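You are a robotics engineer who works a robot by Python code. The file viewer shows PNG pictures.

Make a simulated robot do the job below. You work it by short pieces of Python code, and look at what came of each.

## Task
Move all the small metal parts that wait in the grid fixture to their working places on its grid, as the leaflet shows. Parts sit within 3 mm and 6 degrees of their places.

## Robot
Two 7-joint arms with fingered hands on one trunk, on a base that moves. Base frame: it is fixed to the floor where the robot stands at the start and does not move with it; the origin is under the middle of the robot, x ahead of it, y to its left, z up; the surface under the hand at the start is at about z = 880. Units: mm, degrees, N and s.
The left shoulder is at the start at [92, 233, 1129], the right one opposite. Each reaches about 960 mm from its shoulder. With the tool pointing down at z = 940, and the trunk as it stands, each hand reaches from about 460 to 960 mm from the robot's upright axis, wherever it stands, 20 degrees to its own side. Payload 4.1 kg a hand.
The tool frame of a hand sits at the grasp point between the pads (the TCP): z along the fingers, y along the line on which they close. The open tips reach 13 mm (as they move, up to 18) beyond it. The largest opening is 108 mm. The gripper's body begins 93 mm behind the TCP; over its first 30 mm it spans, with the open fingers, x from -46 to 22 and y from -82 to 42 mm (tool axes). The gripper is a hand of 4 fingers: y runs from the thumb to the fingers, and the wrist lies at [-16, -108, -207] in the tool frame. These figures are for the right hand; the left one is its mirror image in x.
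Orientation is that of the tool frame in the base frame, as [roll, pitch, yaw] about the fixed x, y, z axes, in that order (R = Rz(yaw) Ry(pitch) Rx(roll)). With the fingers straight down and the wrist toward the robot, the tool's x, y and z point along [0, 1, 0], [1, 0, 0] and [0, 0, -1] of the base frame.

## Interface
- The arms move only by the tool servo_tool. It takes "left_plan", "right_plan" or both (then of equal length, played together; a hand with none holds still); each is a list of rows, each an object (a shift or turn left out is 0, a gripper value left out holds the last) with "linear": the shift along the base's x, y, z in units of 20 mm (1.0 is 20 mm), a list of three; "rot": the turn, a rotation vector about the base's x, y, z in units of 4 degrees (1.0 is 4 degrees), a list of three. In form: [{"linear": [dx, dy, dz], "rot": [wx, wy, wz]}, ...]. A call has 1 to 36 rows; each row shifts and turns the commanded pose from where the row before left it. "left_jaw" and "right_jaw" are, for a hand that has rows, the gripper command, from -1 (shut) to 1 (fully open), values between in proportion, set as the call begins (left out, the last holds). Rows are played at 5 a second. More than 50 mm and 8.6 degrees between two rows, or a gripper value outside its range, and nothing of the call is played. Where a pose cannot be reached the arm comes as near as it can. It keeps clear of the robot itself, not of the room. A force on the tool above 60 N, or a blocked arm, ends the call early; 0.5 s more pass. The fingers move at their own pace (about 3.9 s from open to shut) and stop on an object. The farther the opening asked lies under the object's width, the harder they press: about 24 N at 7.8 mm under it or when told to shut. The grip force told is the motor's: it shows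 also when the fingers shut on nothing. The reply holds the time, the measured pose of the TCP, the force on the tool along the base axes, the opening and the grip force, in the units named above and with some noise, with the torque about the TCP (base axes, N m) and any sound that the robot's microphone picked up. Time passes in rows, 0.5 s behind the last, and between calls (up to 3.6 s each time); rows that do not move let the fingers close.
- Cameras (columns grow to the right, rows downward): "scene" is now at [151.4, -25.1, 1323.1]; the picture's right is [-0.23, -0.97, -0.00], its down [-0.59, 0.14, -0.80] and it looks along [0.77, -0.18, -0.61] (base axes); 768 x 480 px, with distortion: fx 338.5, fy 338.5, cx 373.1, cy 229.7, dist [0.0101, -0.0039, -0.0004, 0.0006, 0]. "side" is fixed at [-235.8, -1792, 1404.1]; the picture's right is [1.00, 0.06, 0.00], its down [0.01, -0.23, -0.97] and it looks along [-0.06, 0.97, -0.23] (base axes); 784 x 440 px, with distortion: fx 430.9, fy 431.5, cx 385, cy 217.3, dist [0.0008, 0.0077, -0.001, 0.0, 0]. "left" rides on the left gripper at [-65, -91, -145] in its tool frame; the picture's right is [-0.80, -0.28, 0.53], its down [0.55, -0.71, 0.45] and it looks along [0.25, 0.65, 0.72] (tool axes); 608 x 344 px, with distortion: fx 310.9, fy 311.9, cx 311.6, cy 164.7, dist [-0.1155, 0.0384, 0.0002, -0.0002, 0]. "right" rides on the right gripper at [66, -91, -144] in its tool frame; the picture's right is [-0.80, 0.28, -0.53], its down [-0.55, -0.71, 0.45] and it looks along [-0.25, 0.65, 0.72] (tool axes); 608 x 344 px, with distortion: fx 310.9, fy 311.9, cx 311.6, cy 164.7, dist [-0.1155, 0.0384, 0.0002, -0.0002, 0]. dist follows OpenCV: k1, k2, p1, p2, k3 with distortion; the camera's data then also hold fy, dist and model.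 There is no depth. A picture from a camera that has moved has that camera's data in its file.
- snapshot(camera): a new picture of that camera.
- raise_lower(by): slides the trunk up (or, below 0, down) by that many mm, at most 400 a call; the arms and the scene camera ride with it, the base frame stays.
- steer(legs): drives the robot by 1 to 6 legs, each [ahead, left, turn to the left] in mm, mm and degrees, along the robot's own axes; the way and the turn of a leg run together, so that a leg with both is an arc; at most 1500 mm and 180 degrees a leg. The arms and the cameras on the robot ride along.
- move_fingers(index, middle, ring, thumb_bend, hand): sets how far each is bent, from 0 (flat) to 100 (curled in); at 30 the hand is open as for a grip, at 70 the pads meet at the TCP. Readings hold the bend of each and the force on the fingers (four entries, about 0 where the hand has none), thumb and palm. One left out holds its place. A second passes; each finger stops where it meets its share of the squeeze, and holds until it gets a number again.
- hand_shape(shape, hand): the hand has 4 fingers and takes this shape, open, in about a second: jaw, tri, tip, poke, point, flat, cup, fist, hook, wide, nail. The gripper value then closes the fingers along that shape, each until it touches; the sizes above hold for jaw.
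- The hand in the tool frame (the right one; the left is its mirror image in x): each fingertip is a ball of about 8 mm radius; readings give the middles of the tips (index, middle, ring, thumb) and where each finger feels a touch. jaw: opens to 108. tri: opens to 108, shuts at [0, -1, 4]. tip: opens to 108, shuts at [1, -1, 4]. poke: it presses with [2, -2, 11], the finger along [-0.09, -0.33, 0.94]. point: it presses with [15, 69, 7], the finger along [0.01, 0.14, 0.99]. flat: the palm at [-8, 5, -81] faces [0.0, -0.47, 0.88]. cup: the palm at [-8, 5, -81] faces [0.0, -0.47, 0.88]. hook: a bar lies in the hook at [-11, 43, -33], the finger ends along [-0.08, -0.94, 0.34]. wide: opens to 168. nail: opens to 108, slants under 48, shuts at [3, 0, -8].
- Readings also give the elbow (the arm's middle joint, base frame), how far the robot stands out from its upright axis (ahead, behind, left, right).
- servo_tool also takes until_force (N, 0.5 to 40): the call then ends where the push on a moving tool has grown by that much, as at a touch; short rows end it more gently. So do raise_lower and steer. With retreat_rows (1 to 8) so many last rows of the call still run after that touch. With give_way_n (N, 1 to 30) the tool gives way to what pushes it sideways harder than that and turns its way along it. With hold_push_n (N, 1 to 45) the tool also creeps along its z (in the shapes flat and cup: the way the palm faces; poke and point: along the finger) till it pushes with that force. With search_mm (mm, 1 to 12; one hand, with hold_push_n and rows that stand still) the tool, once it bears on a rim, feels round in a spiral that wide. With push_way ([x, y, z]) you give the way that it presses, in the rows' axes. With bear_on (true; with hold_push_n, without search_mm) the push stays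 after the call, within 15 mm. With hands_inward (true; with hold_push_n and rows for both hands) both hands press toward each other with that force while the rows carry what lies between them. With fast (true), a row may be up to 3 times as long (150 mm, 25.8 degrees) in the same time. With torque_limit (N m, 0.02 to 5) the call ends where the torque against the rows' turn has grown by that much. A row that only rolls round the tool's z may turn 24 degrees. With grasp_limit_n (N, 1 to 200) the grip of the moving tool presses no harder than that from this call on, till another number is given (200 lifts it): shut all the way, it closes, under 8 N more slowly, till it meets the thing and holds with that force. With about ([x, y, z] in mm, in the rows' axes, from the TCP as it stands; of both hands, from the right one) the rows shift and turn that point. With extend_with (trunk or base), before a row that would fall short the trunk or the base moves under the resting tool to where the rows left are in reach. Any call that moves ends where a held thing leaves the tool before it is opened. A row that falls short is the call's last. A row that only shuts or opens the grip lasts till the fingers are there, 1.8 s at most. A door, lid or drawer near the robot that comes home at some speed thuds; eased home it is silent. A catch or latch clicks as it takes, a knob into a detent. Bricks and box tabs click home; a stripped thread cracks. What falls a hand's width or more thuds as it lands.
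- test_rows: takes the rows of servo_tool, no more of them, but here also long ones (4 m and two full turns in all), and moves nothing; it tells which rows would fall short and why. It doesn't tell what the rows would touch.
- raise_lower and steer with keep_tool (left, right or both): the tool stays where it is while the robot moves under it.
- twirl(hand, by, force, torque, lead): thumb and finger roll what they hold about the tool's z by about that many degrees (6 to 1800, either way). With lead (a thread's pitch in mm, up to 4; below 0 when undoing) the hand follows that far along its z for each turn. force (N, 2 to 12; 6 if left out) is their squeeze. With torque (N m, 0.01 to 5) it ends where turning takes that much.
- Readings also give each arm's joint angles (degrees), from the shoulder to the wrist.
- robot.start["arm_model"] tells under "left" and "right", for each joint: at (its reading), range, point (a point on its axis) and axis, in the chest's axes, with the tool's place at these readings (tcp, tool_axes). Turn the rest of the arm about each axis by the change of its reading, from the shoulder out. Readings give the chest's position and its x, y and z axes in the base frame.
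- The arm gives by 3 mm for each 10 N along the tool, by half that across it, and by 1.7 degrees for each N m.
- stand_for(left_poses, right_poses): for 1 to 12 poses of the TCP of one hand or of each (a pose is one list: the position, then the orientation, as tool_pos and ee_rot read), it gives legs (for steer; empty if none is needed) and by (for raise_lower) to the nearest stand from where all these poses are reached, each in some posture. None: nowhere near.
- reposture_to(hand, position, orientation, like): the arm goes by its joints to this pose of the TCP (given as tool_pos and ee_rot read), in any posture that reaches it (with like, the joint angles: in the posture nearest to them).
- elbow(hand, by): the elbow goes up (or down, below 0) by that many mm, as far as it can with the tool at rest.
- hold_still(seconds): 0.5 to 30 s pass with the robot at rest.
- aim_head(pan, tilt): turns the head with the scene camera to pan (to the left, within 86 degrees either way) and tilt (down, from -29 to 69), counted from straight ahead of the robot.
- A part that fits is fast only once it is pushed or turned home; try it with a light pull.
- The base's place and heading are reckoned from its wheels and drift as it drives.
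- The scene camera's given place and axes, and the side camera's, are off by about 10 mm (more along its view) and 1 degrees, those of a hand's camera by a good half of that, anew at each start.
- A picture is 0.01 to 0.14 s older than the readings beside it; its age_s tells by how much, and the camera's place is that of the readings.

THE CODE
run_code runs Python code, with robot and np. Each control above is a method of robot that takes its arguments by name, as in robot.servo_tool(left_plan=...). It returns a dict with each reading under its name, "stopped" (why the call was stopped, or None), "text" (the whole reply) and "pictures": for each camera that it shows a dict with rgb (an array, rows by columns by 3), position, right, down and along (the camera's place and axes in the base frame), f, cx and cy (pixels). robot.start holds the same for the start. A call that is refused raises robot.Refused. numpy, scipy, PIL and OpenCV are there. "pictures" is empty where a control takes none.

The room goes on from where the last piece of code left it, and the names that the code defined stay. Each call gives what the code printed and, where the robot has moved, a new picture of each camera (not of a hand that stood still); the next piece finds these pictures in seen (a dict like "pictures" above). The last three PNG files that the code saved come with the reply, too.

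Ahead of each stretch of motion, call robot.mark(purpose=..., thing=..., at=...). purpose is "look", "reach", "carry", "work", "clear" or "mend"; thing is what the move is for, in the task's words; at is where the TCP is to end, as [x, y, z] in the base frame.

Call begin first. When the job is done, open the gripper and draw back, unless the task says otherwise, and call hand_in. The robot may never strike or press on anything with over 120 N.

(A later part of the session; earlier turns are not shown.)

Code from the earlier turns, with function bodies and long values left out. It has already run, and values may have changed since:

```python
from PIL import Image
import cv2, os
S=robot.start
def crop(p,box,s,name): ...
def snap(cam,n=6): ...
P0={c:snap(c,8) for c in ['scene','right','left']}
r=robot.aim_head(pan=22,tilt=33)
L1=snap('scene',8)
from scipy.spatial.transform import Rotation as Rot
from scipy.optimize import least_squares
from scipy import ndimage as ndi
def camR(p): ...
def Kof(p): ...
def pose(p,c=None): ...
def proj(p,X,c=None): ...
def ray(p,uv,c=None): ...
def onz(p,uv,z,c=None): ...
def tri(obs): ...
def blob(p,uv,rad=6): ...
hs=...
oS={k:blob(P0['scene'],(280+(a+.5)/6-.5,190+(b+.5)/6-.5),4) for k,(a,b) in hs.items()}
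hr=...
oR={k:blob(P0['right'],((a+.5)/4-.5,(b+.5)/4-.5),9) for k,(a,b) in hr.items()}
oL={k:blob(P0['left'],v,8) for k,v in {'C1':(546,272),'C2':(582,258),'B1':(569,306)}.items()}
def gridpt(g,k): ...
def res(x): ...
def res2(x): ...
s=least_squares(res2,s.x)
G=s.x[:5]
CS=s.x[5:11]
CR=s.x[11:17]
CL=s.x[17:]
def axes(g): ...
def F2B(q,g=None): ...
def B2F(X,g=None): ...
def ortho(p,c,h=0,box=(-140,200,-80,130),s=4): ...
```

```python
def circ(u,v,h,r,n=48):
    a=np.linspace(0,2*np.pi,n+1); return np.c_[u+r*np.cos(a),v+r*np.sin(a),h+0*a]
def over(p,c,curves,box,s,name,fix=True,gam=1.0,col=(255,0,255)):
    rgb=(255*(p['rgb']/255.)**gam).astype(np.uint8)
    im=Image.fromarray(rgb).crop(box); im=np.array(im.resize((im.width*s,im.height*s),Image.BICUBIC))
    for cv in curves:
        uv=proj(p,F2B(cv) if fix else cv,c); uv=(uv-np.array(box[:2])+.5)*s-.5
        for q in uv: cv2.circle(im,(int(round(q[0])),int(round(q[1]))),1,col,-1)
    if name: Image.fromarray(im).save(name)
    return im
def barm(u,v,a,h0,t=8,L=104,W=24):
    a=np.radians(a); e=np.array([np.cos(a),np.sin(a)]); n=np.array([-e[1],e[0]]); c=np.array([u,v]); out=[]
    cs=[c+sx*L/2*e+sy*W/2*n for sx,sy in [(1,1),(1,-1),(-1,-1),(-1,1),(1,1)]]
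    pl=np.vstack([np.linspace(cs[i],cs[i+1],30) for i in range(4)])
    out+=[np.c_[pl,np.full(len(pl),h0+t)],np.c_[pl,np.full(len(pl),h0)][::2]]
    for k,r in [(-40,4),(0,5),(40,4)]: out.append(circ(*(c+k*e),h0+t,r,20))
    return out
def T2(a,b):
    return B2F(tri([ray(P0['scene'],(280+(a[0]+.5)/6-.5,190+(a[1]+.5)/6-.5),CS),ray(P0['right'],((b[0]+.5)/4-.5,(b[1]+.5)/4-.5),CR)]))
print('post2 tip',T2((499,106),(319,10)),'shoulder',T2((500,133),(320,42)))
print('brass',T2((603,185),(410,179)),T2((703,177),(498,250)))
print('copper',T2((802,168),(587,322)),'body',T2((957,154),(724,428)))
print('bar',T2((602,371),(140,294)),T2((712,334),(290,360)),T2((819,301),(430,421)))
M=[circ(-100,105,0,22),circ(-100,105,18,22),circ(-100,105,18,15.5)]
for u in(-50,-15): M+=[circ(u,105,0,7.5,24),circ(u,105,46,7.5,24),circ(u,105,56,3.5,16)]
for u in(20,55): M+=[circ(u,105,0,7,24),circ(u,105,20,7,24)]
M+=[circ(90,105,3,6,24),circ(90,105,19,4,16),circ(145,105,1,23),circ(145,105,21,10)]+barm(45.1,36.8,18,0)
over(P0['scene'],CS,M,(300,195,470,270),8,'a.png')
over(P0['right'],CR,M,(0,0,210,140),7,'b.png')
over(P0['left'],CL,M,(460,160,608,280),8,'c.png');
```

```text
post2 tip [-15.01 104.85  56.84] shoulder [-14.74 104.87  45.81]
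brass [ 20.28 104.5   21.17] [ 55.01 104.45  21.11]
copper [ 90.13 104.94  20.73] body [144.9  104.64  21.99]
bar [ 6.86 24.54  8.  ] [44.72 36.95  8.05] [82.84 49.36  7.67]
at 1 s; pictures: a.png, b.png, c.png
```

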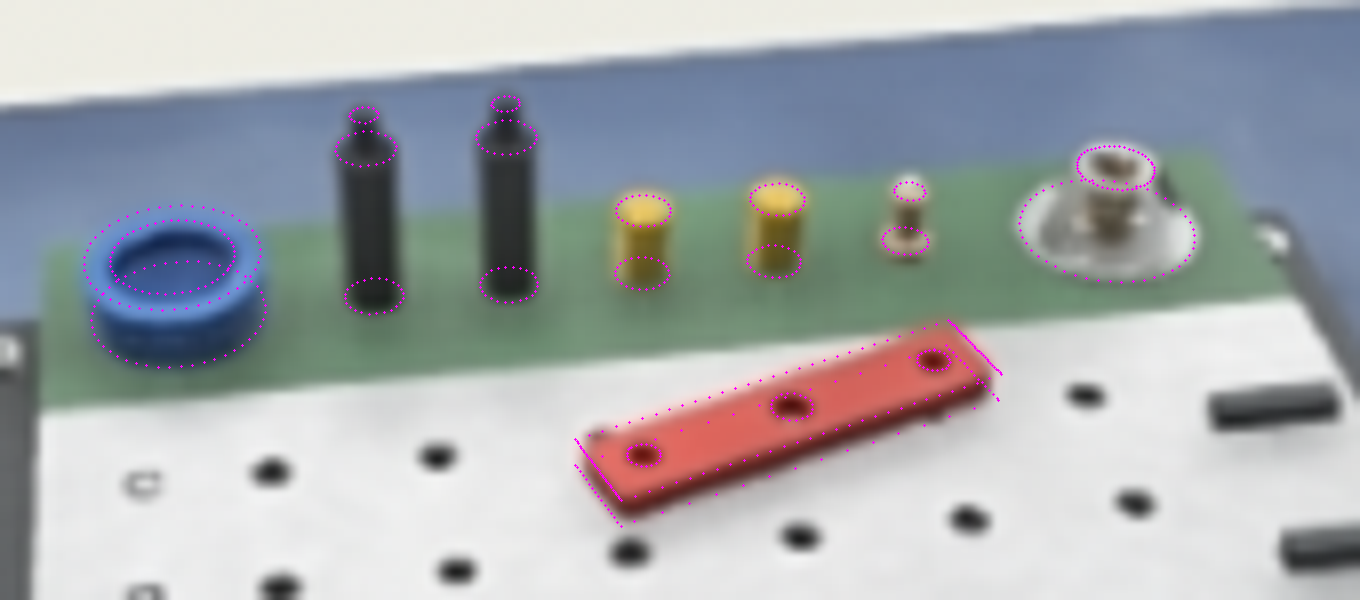

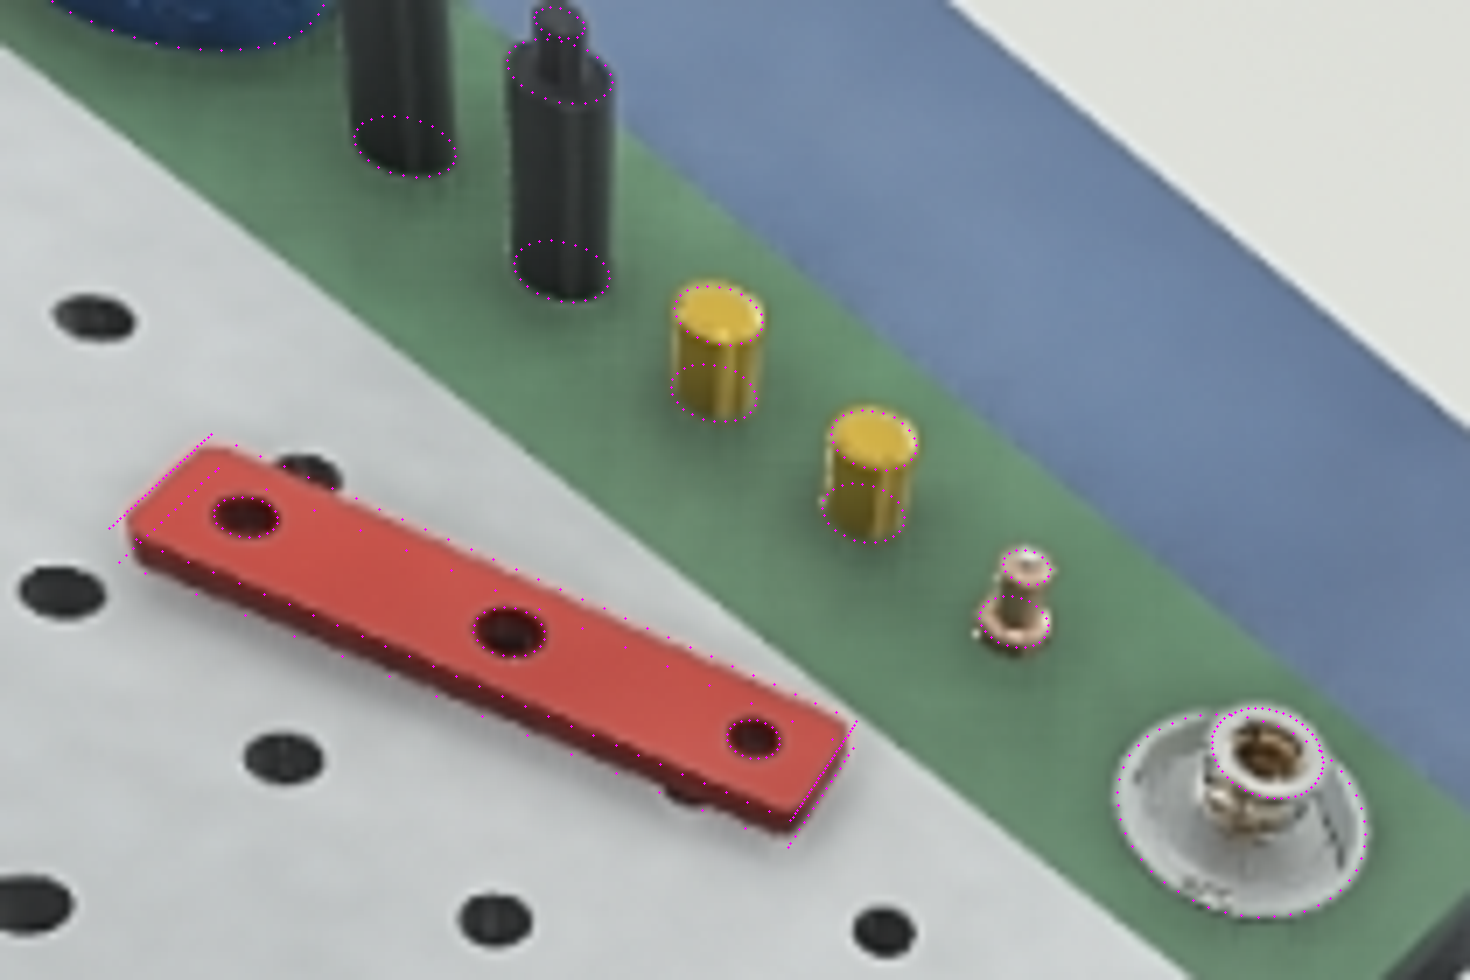

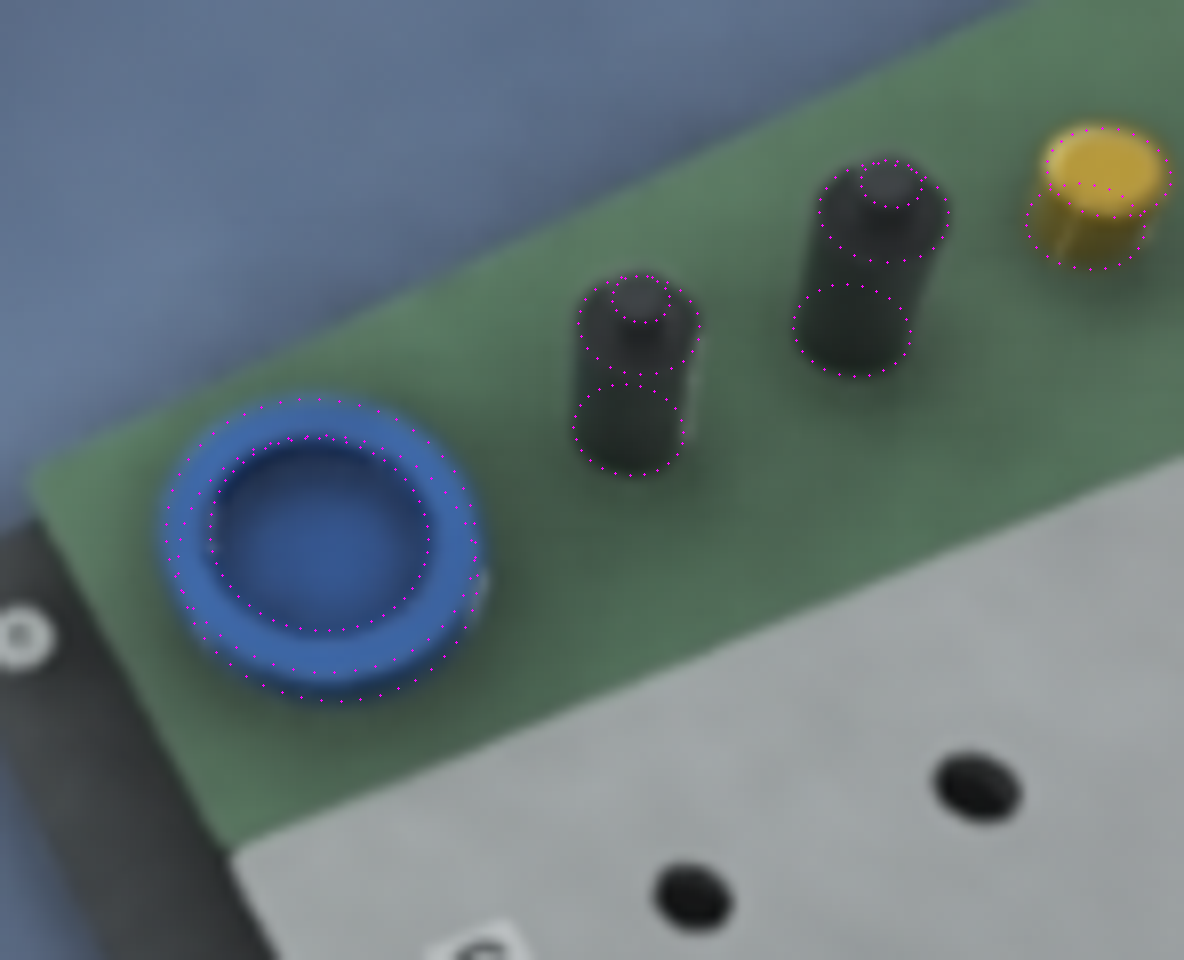

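```python
sd=snap('side',6)
crop(sd,(580,100,720,300),6,'a.png')
crop(P0['scene'],(540,0,768,200),5,'b.png')
crop(P0['right'],(260,60,520,344),4,'c.png')
```

```text
at 1 s; pictures: a.png, b.png, c.png
```

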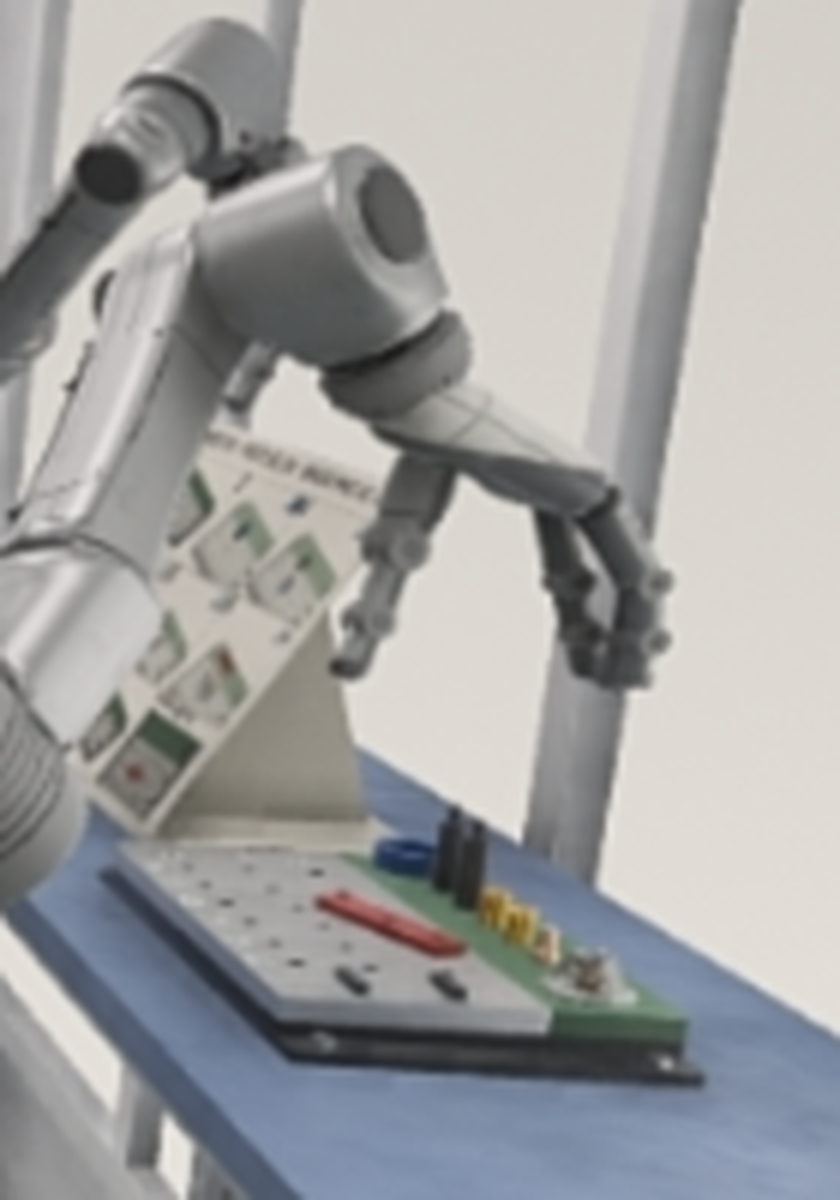

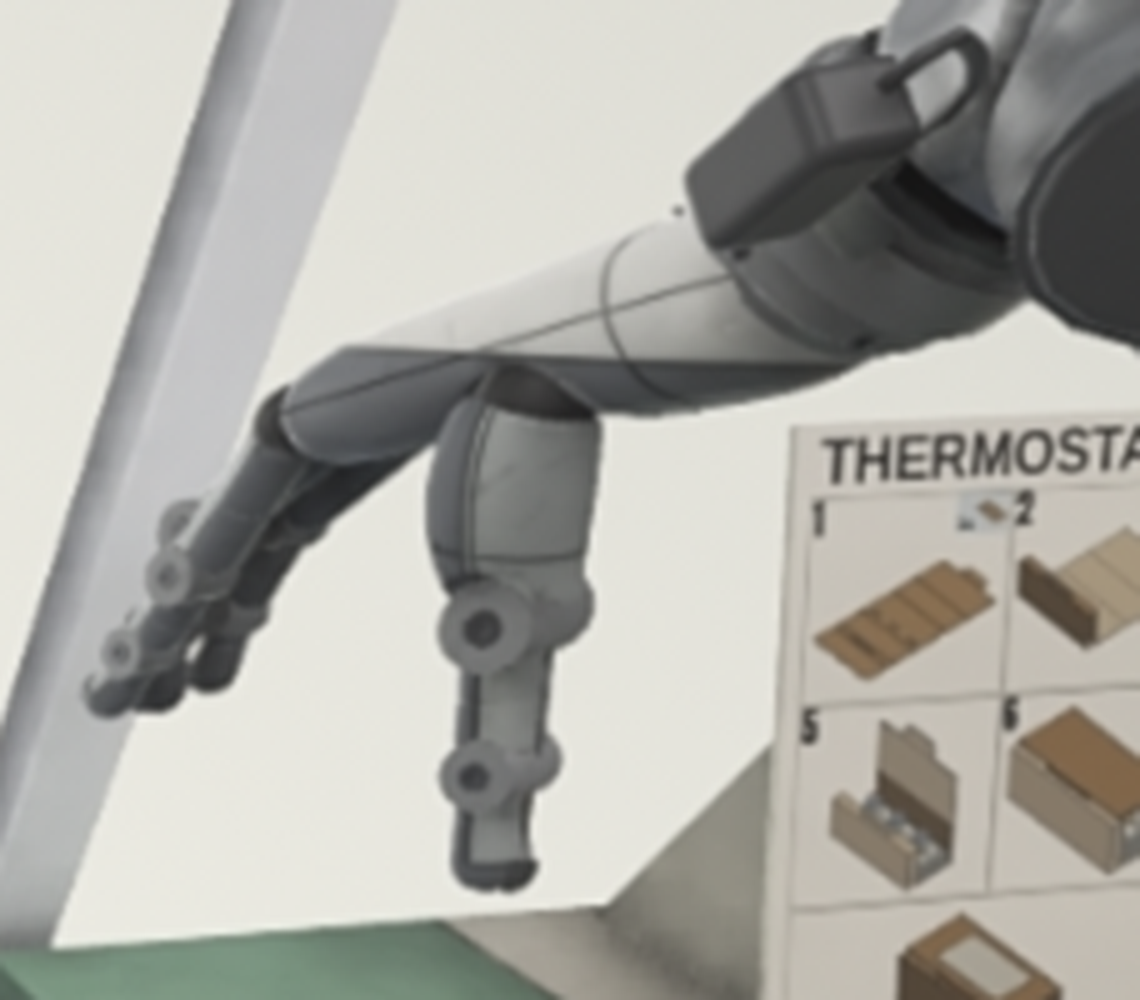

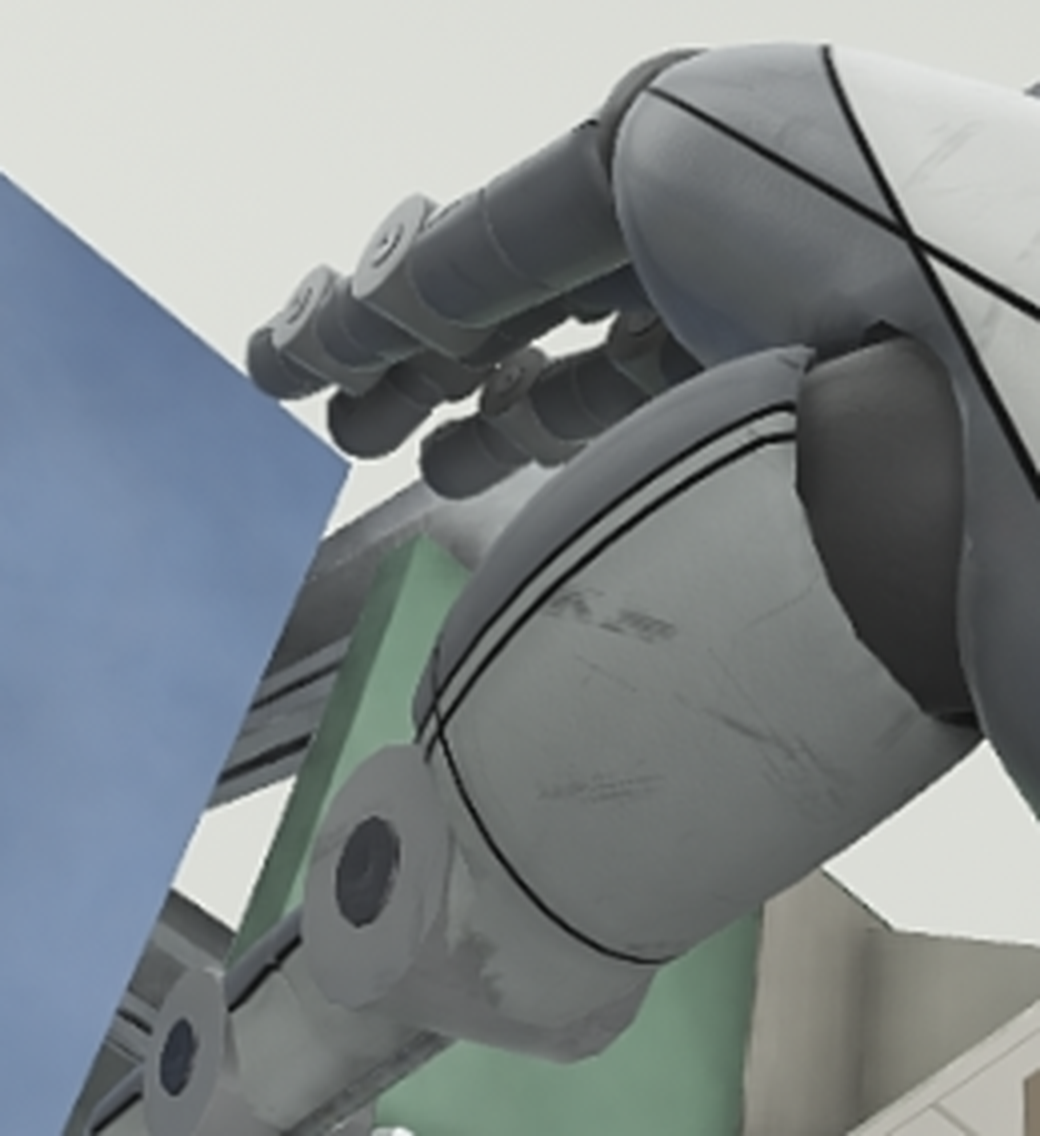

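```python
from scipy.interpolate import BSpline
print('leaflet top right',tri([ray(P0['scene'],(218.5,119.5),CS),ray(P0['left'],(303,196),CL)]))
print('leaflet base',onz(P0['scene'],[(241,297),(255,231)],880,CS))
last=r
def Rof(e): return Rot.from_euler('xyz',e,degrees=True)
def cur(): return np.array(last['right_tool_pos'],float),Rof(last['right_ee_rot'])
def down(a): return Rof([180,0,90+G[3]+a])
def show(r,keys=('tool_pos','ee_rot','force','ft_torque','opening','gripper_force','finger forces','fingertips')):
    print('t',r['t'],'stopped',r['stopped'],'| fix',B2F(r['right_tool_pos']))
    std=set(S.keys())
    print('  ',' '.join(f"{k}={r.get('right_'+k)}" for k in keys))
    for k in r:
        if k not in std and not k.startswith('left'): print('   +',k,r[k])
def path(ctrl,R1=None,v=30,w=6,p0=None,R0=None,rot_span=(0,1),nmin=2):
    a,b=cur(); p0=a if p0 is None else p0; R0=b if R0 is None else R0
    C=np.vstack([p0]+[np.array(c,float) for c in ctrl]); k=min(2,len(C)-1)
    kn=np.r_[[0]*k,np.linspace(0,1,len(C)-k+1),[1]*k]
    X=BSpline(kn,C,k)(np.linspace(0,1,400)); sl=np.r_[0,np.cumsum(np.linalg.norm(np.diff(X,axis=0),axis=1))]
    rv=np.zeros(3) if R1 is None else np.degrees((R1*R0.inv()).as_rotvec())
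    n=int(min(36,max(nmin,np.ceil(1.5*sl[-1]/v),np.ceil(1.5*np.linalg.norm(rv)/w/(rot_span[1]-rot_span[0])))))
    t=np.linspace(0,1,n+1); f=3*t**2-2*t**3
    Pp=np.c_[[np.interp(f*sl[-1],sl,X[:,i]) for i in range(3)]].T
    fr=np.clip((f-rot_span[0])/(rot_span[1]-rot_span[0]),0,1)
    return [{'linear':((Pp[i+1]-Pp[i])/20).tolist(),'rot':(rv*(fr[i+1]-fr[i])/4).tolist()} for i in range(n)]
def jaw(mm): return float(np.clip(mm/54-1,-1,1))
def go(rows,quiet=False,**kw):
    global last
    last=robot.servo_tool(right_plan=rows,**kw)
    if not quiet: show(last)
    return last
def still(n): return [{'linear':[0,0,0]} for i in range(n)]
def lin(d,n): return [{'linear':(np.array(d,float)/20/n).tolist()} for i in range(n)]
rows=path([F2B([110,15,170]),F2B([60,32,110])],down(18.1))
print(len(rows)); t=robot.test_rows(right_plan=rows); print(t['text'])
pts=[([44.8,37,14],18.1),([110,0,14],0),([-100,105,14],0),([0,0,14],0),([145,105,20],0),([80,-40,20],0),([0,0,90],0)]
p0,R0=cur(); rr=[]
for q,a in pts:
    p1=F2B(q);R1=down(a); rr.append({'linear':((p1-p0)/20).tolist(),'rot':(np.degrees((R1*R0.inv()).as_rotvec())/4).tolist()}); p0,R0=p1,R1
print(robot.test_rows(right_plan=rr)['text'])
```

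```text
leaflet top right [ 746.53   83.13 1141.23]
leaflet base [[592.94  97.28 880.  ]
 [784.97  77.86 880.  ]]
15
every row is in reach
right fingertips at the last pose, as now bent (base frame): [[667.0, -190.0, 1019.0], [672.0, -209.0, 1019.0], [676.0, -226.0, 1023.0], [551.0, -232.0, 1021.0]]
every row is in reach
right fingertips at the last pose, as now bent (base frame): [[645.0, -147.0, 999.0], [644.0, -166.0, 999.0], [642.0, -184.0, 1003.0], [522.0, -150.0, 1000.0]]
at 1 s; pictures: scene, side
```

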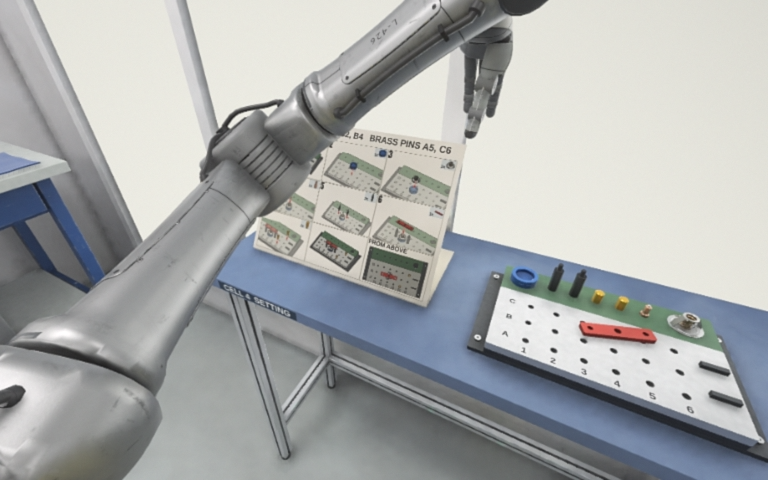

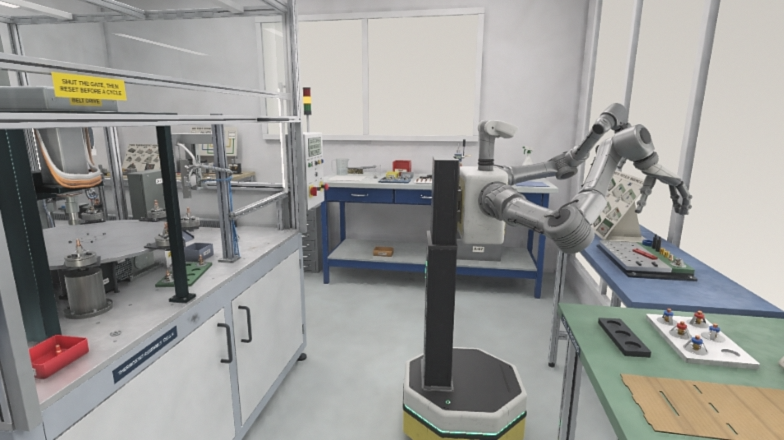

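```python
V=[]  # hand-camera views
def view(tag,n=5):
    p=snap('right',n); p['tag']=tag; p['tcp']=np.array(last['right_tool_pos']); p['eul']=np.array(last['right_ee_rot']); p['tips']=np.array(last['right_fingertips']); V.append(p); return p
p=P0['right']; p['tag']='start'; p['tcp']=np.array(S['right_tool_pos']); p['eul']=np.array(S['right_ee_rot']); p['tips']=np.array(S['right_fingertips']); p['holes']=oR; V.append(p)
robot.mark(purpose='reach',thing='the red bar that lies in the way of B3',at=F2B([44.8,37,13]).tolist())
last=robot.hand_shape(shape='tri',hand='right'); show(last)
go(path([F2B([90,22,160]),F2B([52,34,95])],down(18.1)),right_jaw=jaw(42))
p=view('over bar')
print(last['text'])
```

```text
t 2.3 stopped None | fix [306.47 -51.1  222.11]
   tool_pos=[503.3, -450.0, 1132.5] ee_rot=[-179.9, -0.1, 90.0] force=[-0.1, 0.5, 0.5] ft_torque=[-0.01, 0.0, -0.02] opening=105.6 gripper_force=0.1 finger forces=[0.1, 0.0, 0.0, 0.1, 0.0, 0.0] fingertips=[[10.0, 60.8, 3.2], [-9.2, 62.0, 4.1], [-27.6, -8.4, -55.3], [-7.7, -61.5, 2.7]]
t 6.8 stopped None | fix [51.   32.56 96.61]
   tool_pos=[612.6, -204.4, 1007.0] ee_rot=[179.8, 0.0, 102.2] force=[0.3, 0.4, 0.1] ft_torque=[0.04, 0.02, -0.04] opening=40.9 gripper_force=0.1 finger forces=[0.1, 0.1, 0.0, 0.0, 0.0, 0.1] fingertips=[[8.8, 26.9, 4.0], [-10.2, 27.5, 3.5], [-26.2, -8.0, -60.0], [-2.3, -28.6, 2.7]]
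   + right joints allow a turn about the tool's z of [150.0, -220.0]
t: 6.8
left_tool_pos: [675.2, 59.9, 1208.7]
left_ee_rot: [-179.8, 0.0, 90.0]
left_force: [0.5, -0.6, 0.2]
left_ft_torque: [-0.03, 0.0, 0.02]
left_opening: 107.2
left_gripper_force: 0.1
left_shape: jaw
left_bend: [30.0, 30.0, 30.0, 30.0]
left_finger forces: [0.0, 0.0, 0.0, 0.1, 0.1, 0.1]
left_fingertips: [[-8.6, 60.8, 3.8], [10.0, 61.0, 3.9], [28.1, 61.8, -0.3], [7.7, -61.0, 1.2]]
left_joint angles: [90.7, 33.3, -36.5, 95.9, 59.0, -115.8, 63.5]
left_elbow: [463.3, 309.1, 1184.0]
right_tool_pos: [612.6, -204.4, 1007.0]
right_ee_rot: [179.8, 0.0, 102.2]
right_force: [0.3, 0.4, 0.1]
right_ft_torque: [0.04, 0.02, -0.04]
right_opening: 40.9
right_gripper_force: 0.1
right_shape: tri
right_bend: [55.0, 55.0, 95.0, 55.0]
right_finger forces: [0.1, 0.1, 0.0, 0.0, 0.0, 0.1]
right_fingertips: [[8.8, 26.9, 4.0], [-10.2, 27.5, 3.5], [-26.2, -8.0, -60.0], [-2.3, -28.6, 2.7]]
right_joint angles: [56.8, 57.5, -33.7, 127.9, 59.8, -94.9, 56.1]
right_elbow: [356.4, -504.8, 1050.2]
right joints allow a turn about the tool's z of: [150.0, -220.0]
trunk travel left (down, up): [-615.0, 325.0]
robot x, y, heading: [-1.5, -2.1, 0.0]
stands out: [757.0, 289.0, 384.0, 584.0]
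chest position: [5.3, -0.8, 1107.5]
chest axes: [[1.0, 0.0, -0.0046], [0.0, 1.0, 0.0009], [0.0046, -0.0009, 1.0]]
head pan, tilt: [21.9, 32.9]
at 7 s; pictures: scene, right, side
```

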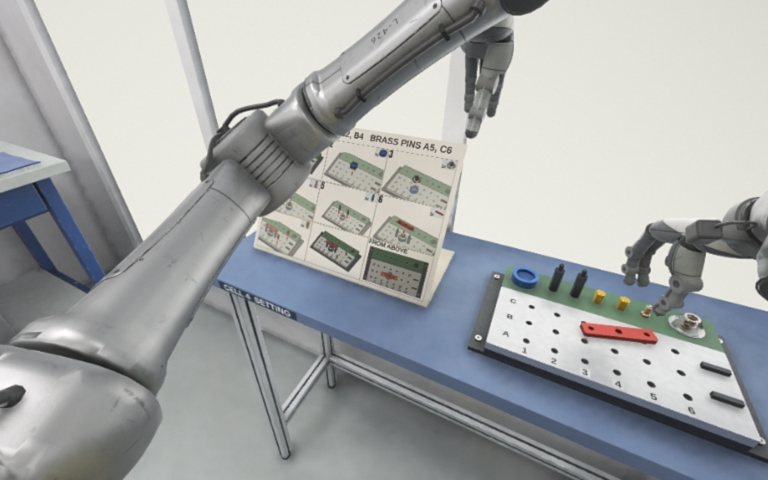

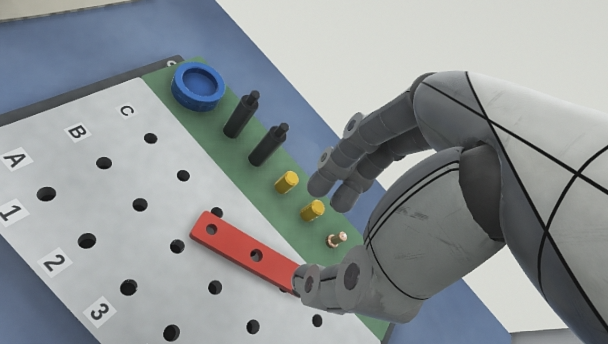

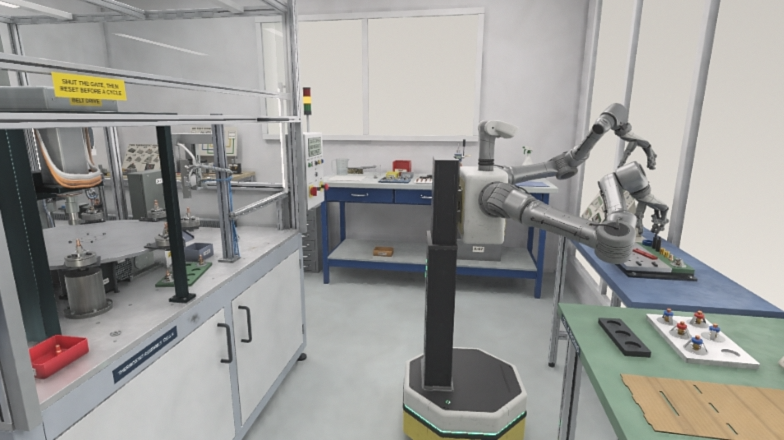

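```python
HOLES={f'{a}{j}':np.array([(j-3)*40.,('ABC'.index(a)-1)*40.,0]) for a in 'ABC' for j in range(1,7)}
def holefit(p,c,q,r=5.0,search=9,g=None):
    gr=p['rgb'].astype(np.float32).mean(2) if g is None else g
    q=np.array(q,float); uv=proj(p,F2B(q),c)[0]
    R_,t_=pose(p,c)
    if ((F2B(q)-t_)@R_)[2]<30 or not(8<uv[0]<gr.shape[1]-9 and 8<uv[1]<gr.shape[0]-9): return None
    d=np.arange(-search-r-3,search+r+3.01,.5); U,W=np.meshgrid(d,d)
    uvs=proj(p,F2B(q+np.stack([U,W,0*U],-1)).reshape(-1,3),c)
    I=ndi.map_coordinates(gr,[uvs[:,1],uvs[:,0]],order=1,mode='nearest').reshape(U.shape).astype(np.float32)
    dd=np.arange(-r-3,r+3.01,.5); T=(np.hypot(*np.meshgrid(dd,dd))>r).astype(np.float32)
    m=cv2.matchTemplate(I,T,cv2.TM_CCOEFF_NORMED); j,i=np.unravel_index(m.argmax(),m.shape)
    if m.max()<0.8: return None
    q=q+[i*.5-search,j*.5-search,0]
    a=np.linspace(0,2*np.pi,48,endpoint=False); rs=np.arange(r-3,r+3.01,.1)
    for it in range(2):
        X=q+np.stack([np.outer(np.cos(a),rs),np.outer(np.sin(a),rs),np.zeros((len(a),len(rs)))],-1)
        uvs=proj(p,F2B(X).reshape(-1,3),c); I=ndi.map_coordinates(gr,[uvs[:,1],uvs[:,0]],order=1,mode='nearest').reshape(len(a),-1)
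        lo=I[:,:8].mean(1,keepdims=True); hi=I[:,-8:].mean(1,keepdims=True)
        if (hi-lo).min()<0.5*np.median(hi-lo): return None
        e=rs[-1]+.05-np.clip(((I-lo)/(hi-lo)-.25)*2,0,1).sum(1)*.1
        A=np.c_[np.cos(a),np.sin(a),np.ones(len(a))]; sol=np.linalg.lstsq(A,e,rcond=None)[0]; q=q+[sol[0],sol[1],0]
    if np.std(e-A@sol)>0.3: return None
    return proj(p,F2B(q),c)[0],q,sol[2]
def pnp(p,c0,skip=(),verbose=True):
    c=np.array(c0,float)
    for it in range(2):
        o={};rad=[]
        for k,q in HOLES.items():
            if k in skip: continue
            h=holefit(p,c,q,search=9 if it==0 else 2)
            if h is not None: o[k]=h[0]; rad.append(h[2])
        X=F2B(np.array([HOLES[k] for k in o])); U=np.array(list(o.values()))
        s=least_squares(lambda c:np.r_[((proj(p,X,c)-U)/.1).ravel(),(c-c0)/np.array([3,3,3,.5,.5,.5])],c,loss='soft_l1',f_scale=2); c=s.x
    p['holes']=o; p['c']=c; p['G']=G.copy()
    R_,t_=pose(p,c); eu,ev=axes(G); p['Rf']=np.array([eu,ev,[0,0,1]])@R_; p['tf']=B2F(t_)
    if verbose: print('pnp',len(o),'rms %.2f'%np.sqrt(np.mean((proj(p,X,c)-U)**2)),'r %.2f'%np.mean(rad),'c',c)
    return c
for v in V: pnp(v,CR)
sc=snap('scene',6); pnp(sc,CS); pnp(L1,CS); pnp(P0['scene'],CS)
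for v in V:
    Rt=Rof(v['eul']).as_matrix(); print(Rt.T@(v['position']-v['tcp']), (Rt.T@camR(v)).T.ravel()*100)
def balls(v,p,c,r=8):
    Rt=Rof(v['eul']).as_matrix(); out=[]
    for t in v['tips']:
        X=v['tcp']+Rt@t; d=X-pose(p,c)[1]; d/=np.linalg.norm(d); e1=np.cross(d,[0,0,1]); e1/=np.linalg.norm(e1); e2=np.cross(d,e1)
        a=np.linspace(0,2*np.pi,30); out.append(X+r*(np.outer(np.cos(a),e1)+np.outer(np.sin(a),e2)))
    return out
def resV(x):
    g=np.r_[x[:4],40]; out=[]
    for i,v in enumerate(V):
        e=x[10+6*i:16+6*i]
        out+=list(((proj(v,F2B(np.array([HOLES[k] for k in v['holes']]),g),x[4:10]+e)-np.array(list(v['holes'].values())))/.1).ravel())
        out+=list(e/np.array([.3,.3,.3,.07,.07,.07]))
    return np.r_[out,x[4:10]/np.array([4,4,6,.5,.5,.5])]
def calib():
    s=least_squares(resV,np.r_[G[:4],CR,np.zeros(6*len(V))]); print('G',s.x[:4],'CR',s.x[4:10],'cost',s.cost,'sd',np.sqrt(np.diag(np.linalg.inv(s.jac.T@s.jac)))[:10]); print(s.x[10:].reshape(-1,6)); return s.x
x=calib()
over(p,None,balls(p,p,None),(270,130,420,330),6,'a.png',fix=False,gam=.7)
over(sc,sc['c'],balls(p,sc,sc['c']),(600,220,730,340),8,'b.png',fix=False,gam=.7);
```

```text
pnp 9 rms 0.24 r 4.94 c [-3.82 -1.87  7.32 -0.02  0.17 -0.39]
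pnp 12 rms 0.05 r 5.01 c [-6.16 -2.15  7.74 -0.12  0.08 -0.31]
pnp 15 rms 0.05 r 4.57 c [  5.6   -6.06 -13.09  -0.01   0.75   0.45]
pnp 15 rms 0.04 r 4.55 c [  5.65  -5.47 -13.42   0.05   0.75   0.44]
pnp 15 rms 0.03 r 4.48 c [  4.17  -6.87 -11.97   0.06   0.82   0.42]
[  66.25  -91.   -143.38] [-79.82  28.33 -53.17 -54.84 -70.71  44.65 -24.94  64.79  71.97]
[  63.77  -91.91 -144.22] [-79.84  28.39 -53.1  -54.9  -70.55  44.82 -24.73  64.94  71.91]
G [ 591.08 -156.95  914.6    -6.42] CR [ 2.94 -2.83  8.97 -0.28  0.34  0.08] cost 55.0638581735661 sd [2.44 3.89 4.82 0.23 3.48 3.71 4.09 0.16 0.12 0.17]
[[ 0.19  0.03 -0.1   0.06 -0.   -0.03]
 [-0.18 -0.05  0.12 -0.06  0.01  0.03]]
at 7 s; pictures: a.png, b.png
```

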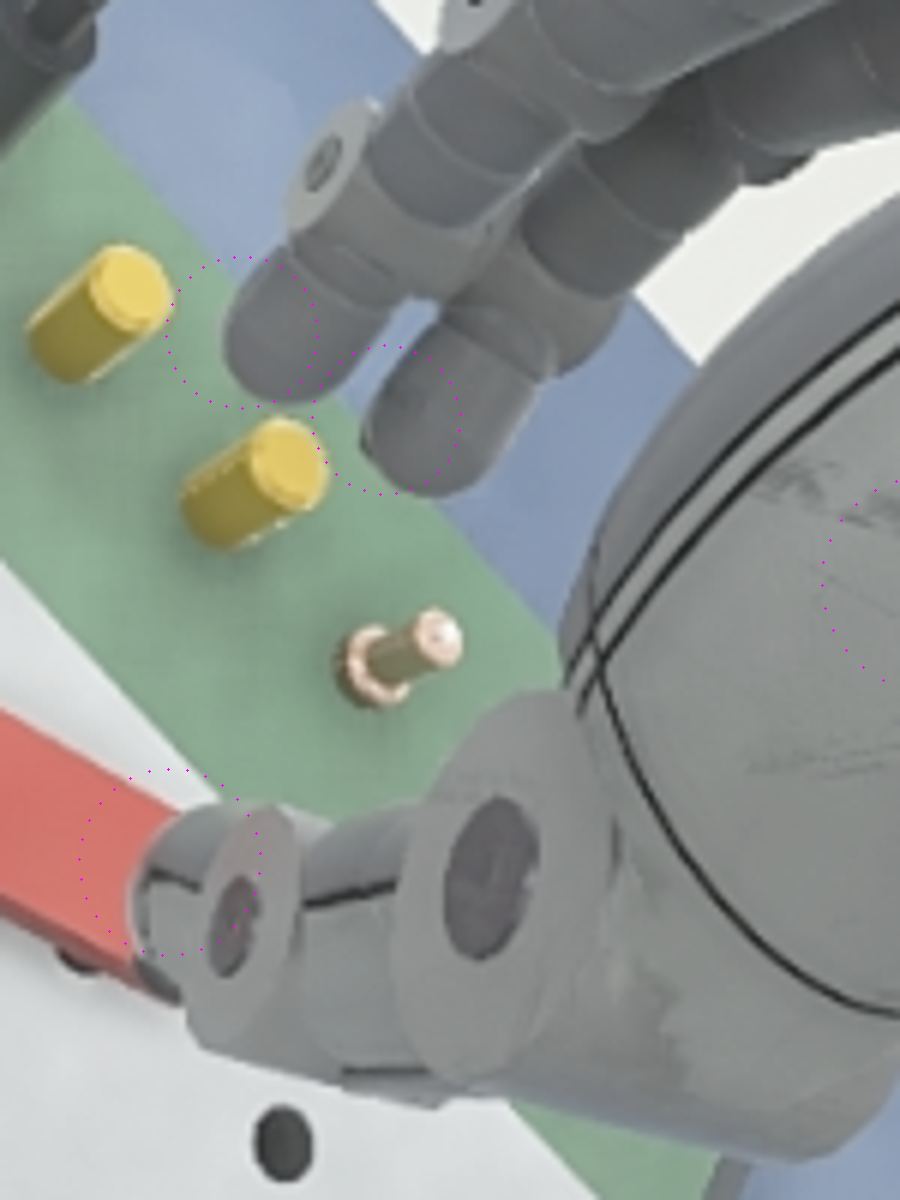

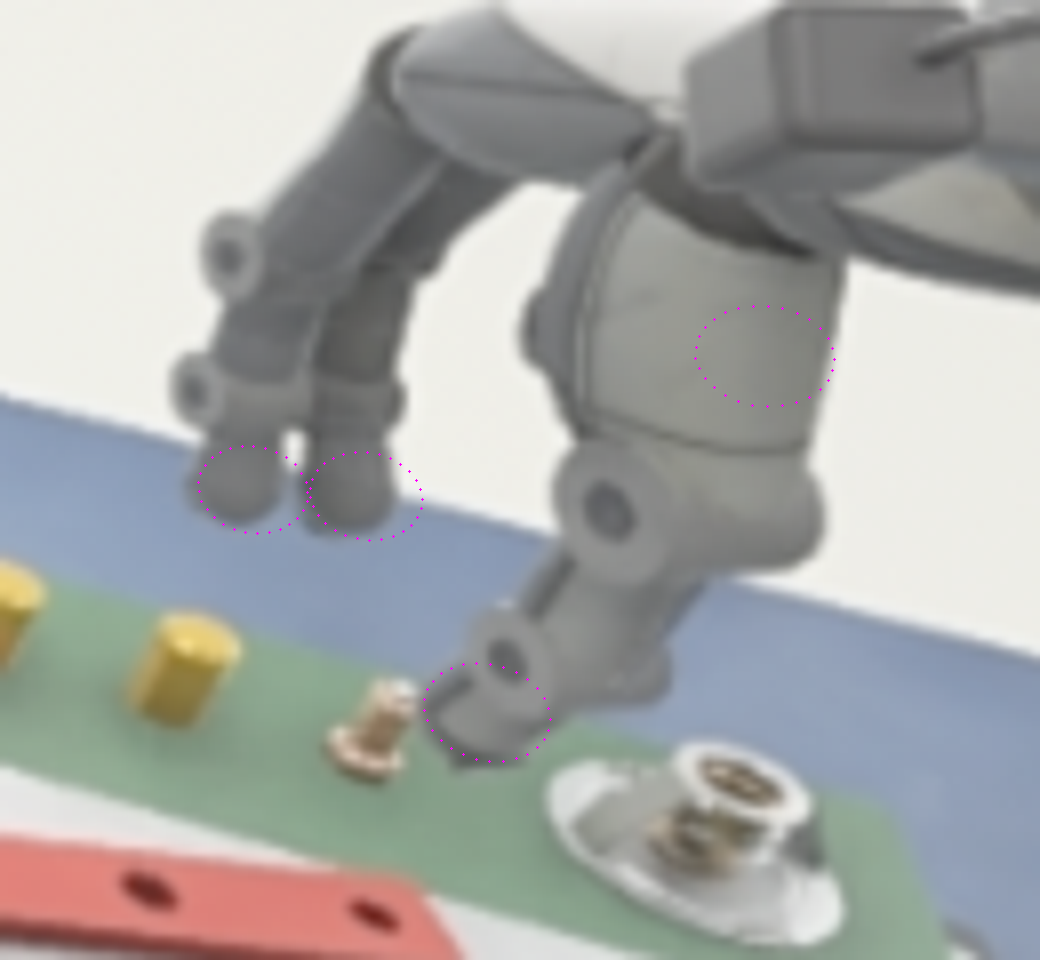

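```python
q=robot.snapshot(camera='right'); print(q.keys()); print(q['text'][:1500])
print(last['pictures'].keys()); print(last['pictures']['right']['position'],seen['right']['position'],p['position'])
def ballfit(p,uv0,r0,a0,a1):
    rgb=ndi.gaussian_filter(p['rgb'].astype(float),(.5,.5,0)); uv=np.array(uv0,float); r=r0
    a=np.radians(np.linspace(a0,a1,40))
    for it in range(3):
        rs=np.arange(r-3,r+3,.1); X=uv[0]+np.outer(np.cos(a),rs); Y=uv[1]+np.outer(np.sin(a),rs)
        I=np.stack([ndi.map_coordinates(rgb[...,k],[Y,X],order=3) for k in range(3)],-1)
        g=np.linalg.norm(np.gradient(I,axis=1),axis=2); e=rs[g.argmax(1)]
        Q=uv+np.c_[e*np.cos(a),e*np.sin(a)]
        s=least_squares(lambda x:np.hypot(*(Q-x[:2]).T)-x[2],np.r_[uv,r],loss='soft_l1',f_scale=.2); uv,r=s.x[:2],s.x[2]
    return uv,r
bi=ballfit(p,(318.5,185),11.5,45,205); bm=ballfit(p,(342,201),11.5,45,205); print(bi,bm)
bs=[ballfit(V[0],(331,150),9.5,70,230),ballfit(V[0],(351,165),9.5,60,220),ballfit(V[0],(374,175),9.5,70,230)]; print(bs)
Rt=Rof(p['eul']).as_matrix()
for b,u,t in [(bi,(600+233/8-.5,220+483/8-.5),p['tips'][0]),(bm,(600+348/8-.5,220+492/8-.5),p['tips'][1]),((np.array([270+218/6-.5,130+893/6-.5]),0),(600+480/8-.5,220+716/8-.5),p['tips'][3])]:
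    X=tri([ray(p,b[0],p['c']),ray(sc,u,sc['c'])]); print(B2F(X),B2F(p['tcp']+Rt@t),'tcp est',B2F(X-Rt@t),'rad',b[1]*np.linalg.norm(X-pose(p,p['c'])[1])/311, proj(p,X,p['c'])-b[0])
```

```text
dict_keys(['stopped', 'text', 'taken', 'pictures'])
taken
dict_keys([])
Traceback (most recent call last):
  File "code10", line 3, in <module>
    print(last['pictures'].keys()); print(last['pictures']['right']['position'],seen['right']['position'],p['position'])
                                          ~~~~~~~~~~~~~~~~^^^^^^^^^
KeyError: 'right'
at 7 s; pictures: none, as the robot has not moved
```

```python
print(seen['right']['position'],p['position'])
def ballfit(p,uv0,r0,a0,a1):
    rgb=ndi.gaussian_filter(p['rgb'].astype(float),(.5,.5,0)); uv=np.array(uv0,float); r=r0
    a=np.radians(np.linspace(a0,a1,40))
    for it in range(3):
        rs=np.arange(r-3,r+3,.1); X=uv[0]+np.outer(np.cos(a),rs); Y=uv[1]+np.outer(np.sin(a),rs)
        I=np.stack([ndi.map_coordinates(rgb[...,k],[Y,X],order=3) for k in range(3)],-1)
        g=np.linalg.norm(np.gradient(I,axis=1),axis=2); e=rs[g.argmax(1)]
        Q=uv+np.c_[e*np.cos(a),e*np.sin(a)]
        s=least_squares(lambda x:np.hypot(*(Q-x[:2]).T)-x[2],np.r_[uv,r],loss='soft_l1',f_scale=.2); uv,r=s.x[:2],s.x[2]
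    return uv,r
bi=ballfit(p,(318.5,185),11.5,45,205); bm=ballfit(p,(342,201),11.5,45,205); print(bi,bm)
bs=[ballfit(V[0],(331,150),9.5,70,230),ballfit(V[0],(351,165),9.5,60,220),ballfit(V[0],(374,175),9.5,70,230)]; print(bs)
Rt=Rof(p['eul']).as_matrix()
for b,u,t in [(bi,(600+233/8-.5,220+483/8-.5),p['tips'][0]),(bm,(600+348/8-.5,220+492/8-.5),p['tips'][1]),((np.array([270+218/6-.5,130+893/6-.5]),0),(600+480/8-.5,220+716/8-.5),p['tips'][3])]:
    X=tri([ray(p,b[0],p['c']),ray(sc,u,sc['c'])]); print(B2F(X),B2F(p['tcp']+Rt@t),'tcp est',B2F(X-Rt@t),'rad',b[1]*np.linalg.norm(X-pose(p,p['c'])[1])/311, proj(p,X,p['c'])-b[0])
```

```text
[ 508.8 -161.6 1150.9] [ 508.8 -161.6 1150.9]
(array([317.67, 186.35]), np.float64(11.019358416851684)) (array([341.49, 201.08]), np.float64(11.399845231217322))
[(array([331.74, 149.03]), np.float64(10.564655394574267)), (array([351.63, 163.93]), np.float64(10.391383992475156)), (array([374.37, 174.29]), np.float64(10.183011325193913))]
[32.28 57.27 91.42] [34.29 55.42 92.7 ] tcp est [48.99 34.41 95.32] rad 6.811195952819349 [[-0.12 -0.98]]
[49.88 62.42 92.68] [52.16 61.88 93.2 ] tcp est [48.71 33.1  96.09] rad 7.231782120115838 [[-0.06 -0.22]]
[61.33  7.36 91.79] [62.05  6.09 93.81] tcp est [50.28 33.83 94.59] rad 0.0 [[0.79 1.19]]
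at 7 s; pictures: none, as the robot has not moved
```

```python
last=robot.hold_still(seconds=0.5); show(last); print(last['right_joint angles'],last['chest position'],last['chest axes'])
q=snap('right',1); print(q['position'],q['along'],p['along'])
print(F2B([52,34,95]))
AM=S['arm_model']['right']
def fk(r):
    q=np.array(r['right_joint angles'])-AM['at']; R=np.eye(3); t=np.zeros(3)
    for a,pt,ax in zip(q,AM['point'],AM['axis']):
        Rj=Rot.from_rotvec(np.radians(a)*np.array(ax)).as_matrix(); tj=np.array(pt)-Rj@pt
        t=t+R@tj; R=R@Rj
    return np.array(r['chest position'])+np.array(r['chest axes']).T@(R@AM['tcp']+t)
print(fk(last),fk(S))
```

```text
t 7.3 stopped None | fix [50.38 32.69 96.31]
   tool_pos=[612.8, -203.8, 1006.7] ee_rot=[179.8, 0.0, 102.2] force=[-0.6, -0.9, 0.0] ft_torque=[0.02, 0.01, 0.01] opening=40.9 gripper_force=0.0 finger forces=[0.0, 0.0, 0.0, 0.1, 0.1, 0.0] fingertips=[[8.8, 26.9, 4.0], [-10.2, 27.5, 3.5], [-26.2, -8.0, -60.0], [-2.3, -28.6, 2.7]]
   + right_mean force [-0.38, -0.31, -0.21]
[56.7, 57.5, -33.8, 128.0, 59.7, -94.9, 56.2] [5.3, -0.9, 1107.5] [[1.0, 0.0, -0.0046], [0.0, 1.0, 0.0009], [0.0046, -0.0009, 1.0]]
[ 508.3 -161.1 1150.6] [ 0.69 -0.1  -0.72] [ 0.69 -0.1  -0.72]
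[ 613.93 -205.55 1005.39]
[ 608.28 -202.76 1009.52] [ 497.66 -447.26 1136.11]
at 7 s; pictures: scene, side
```

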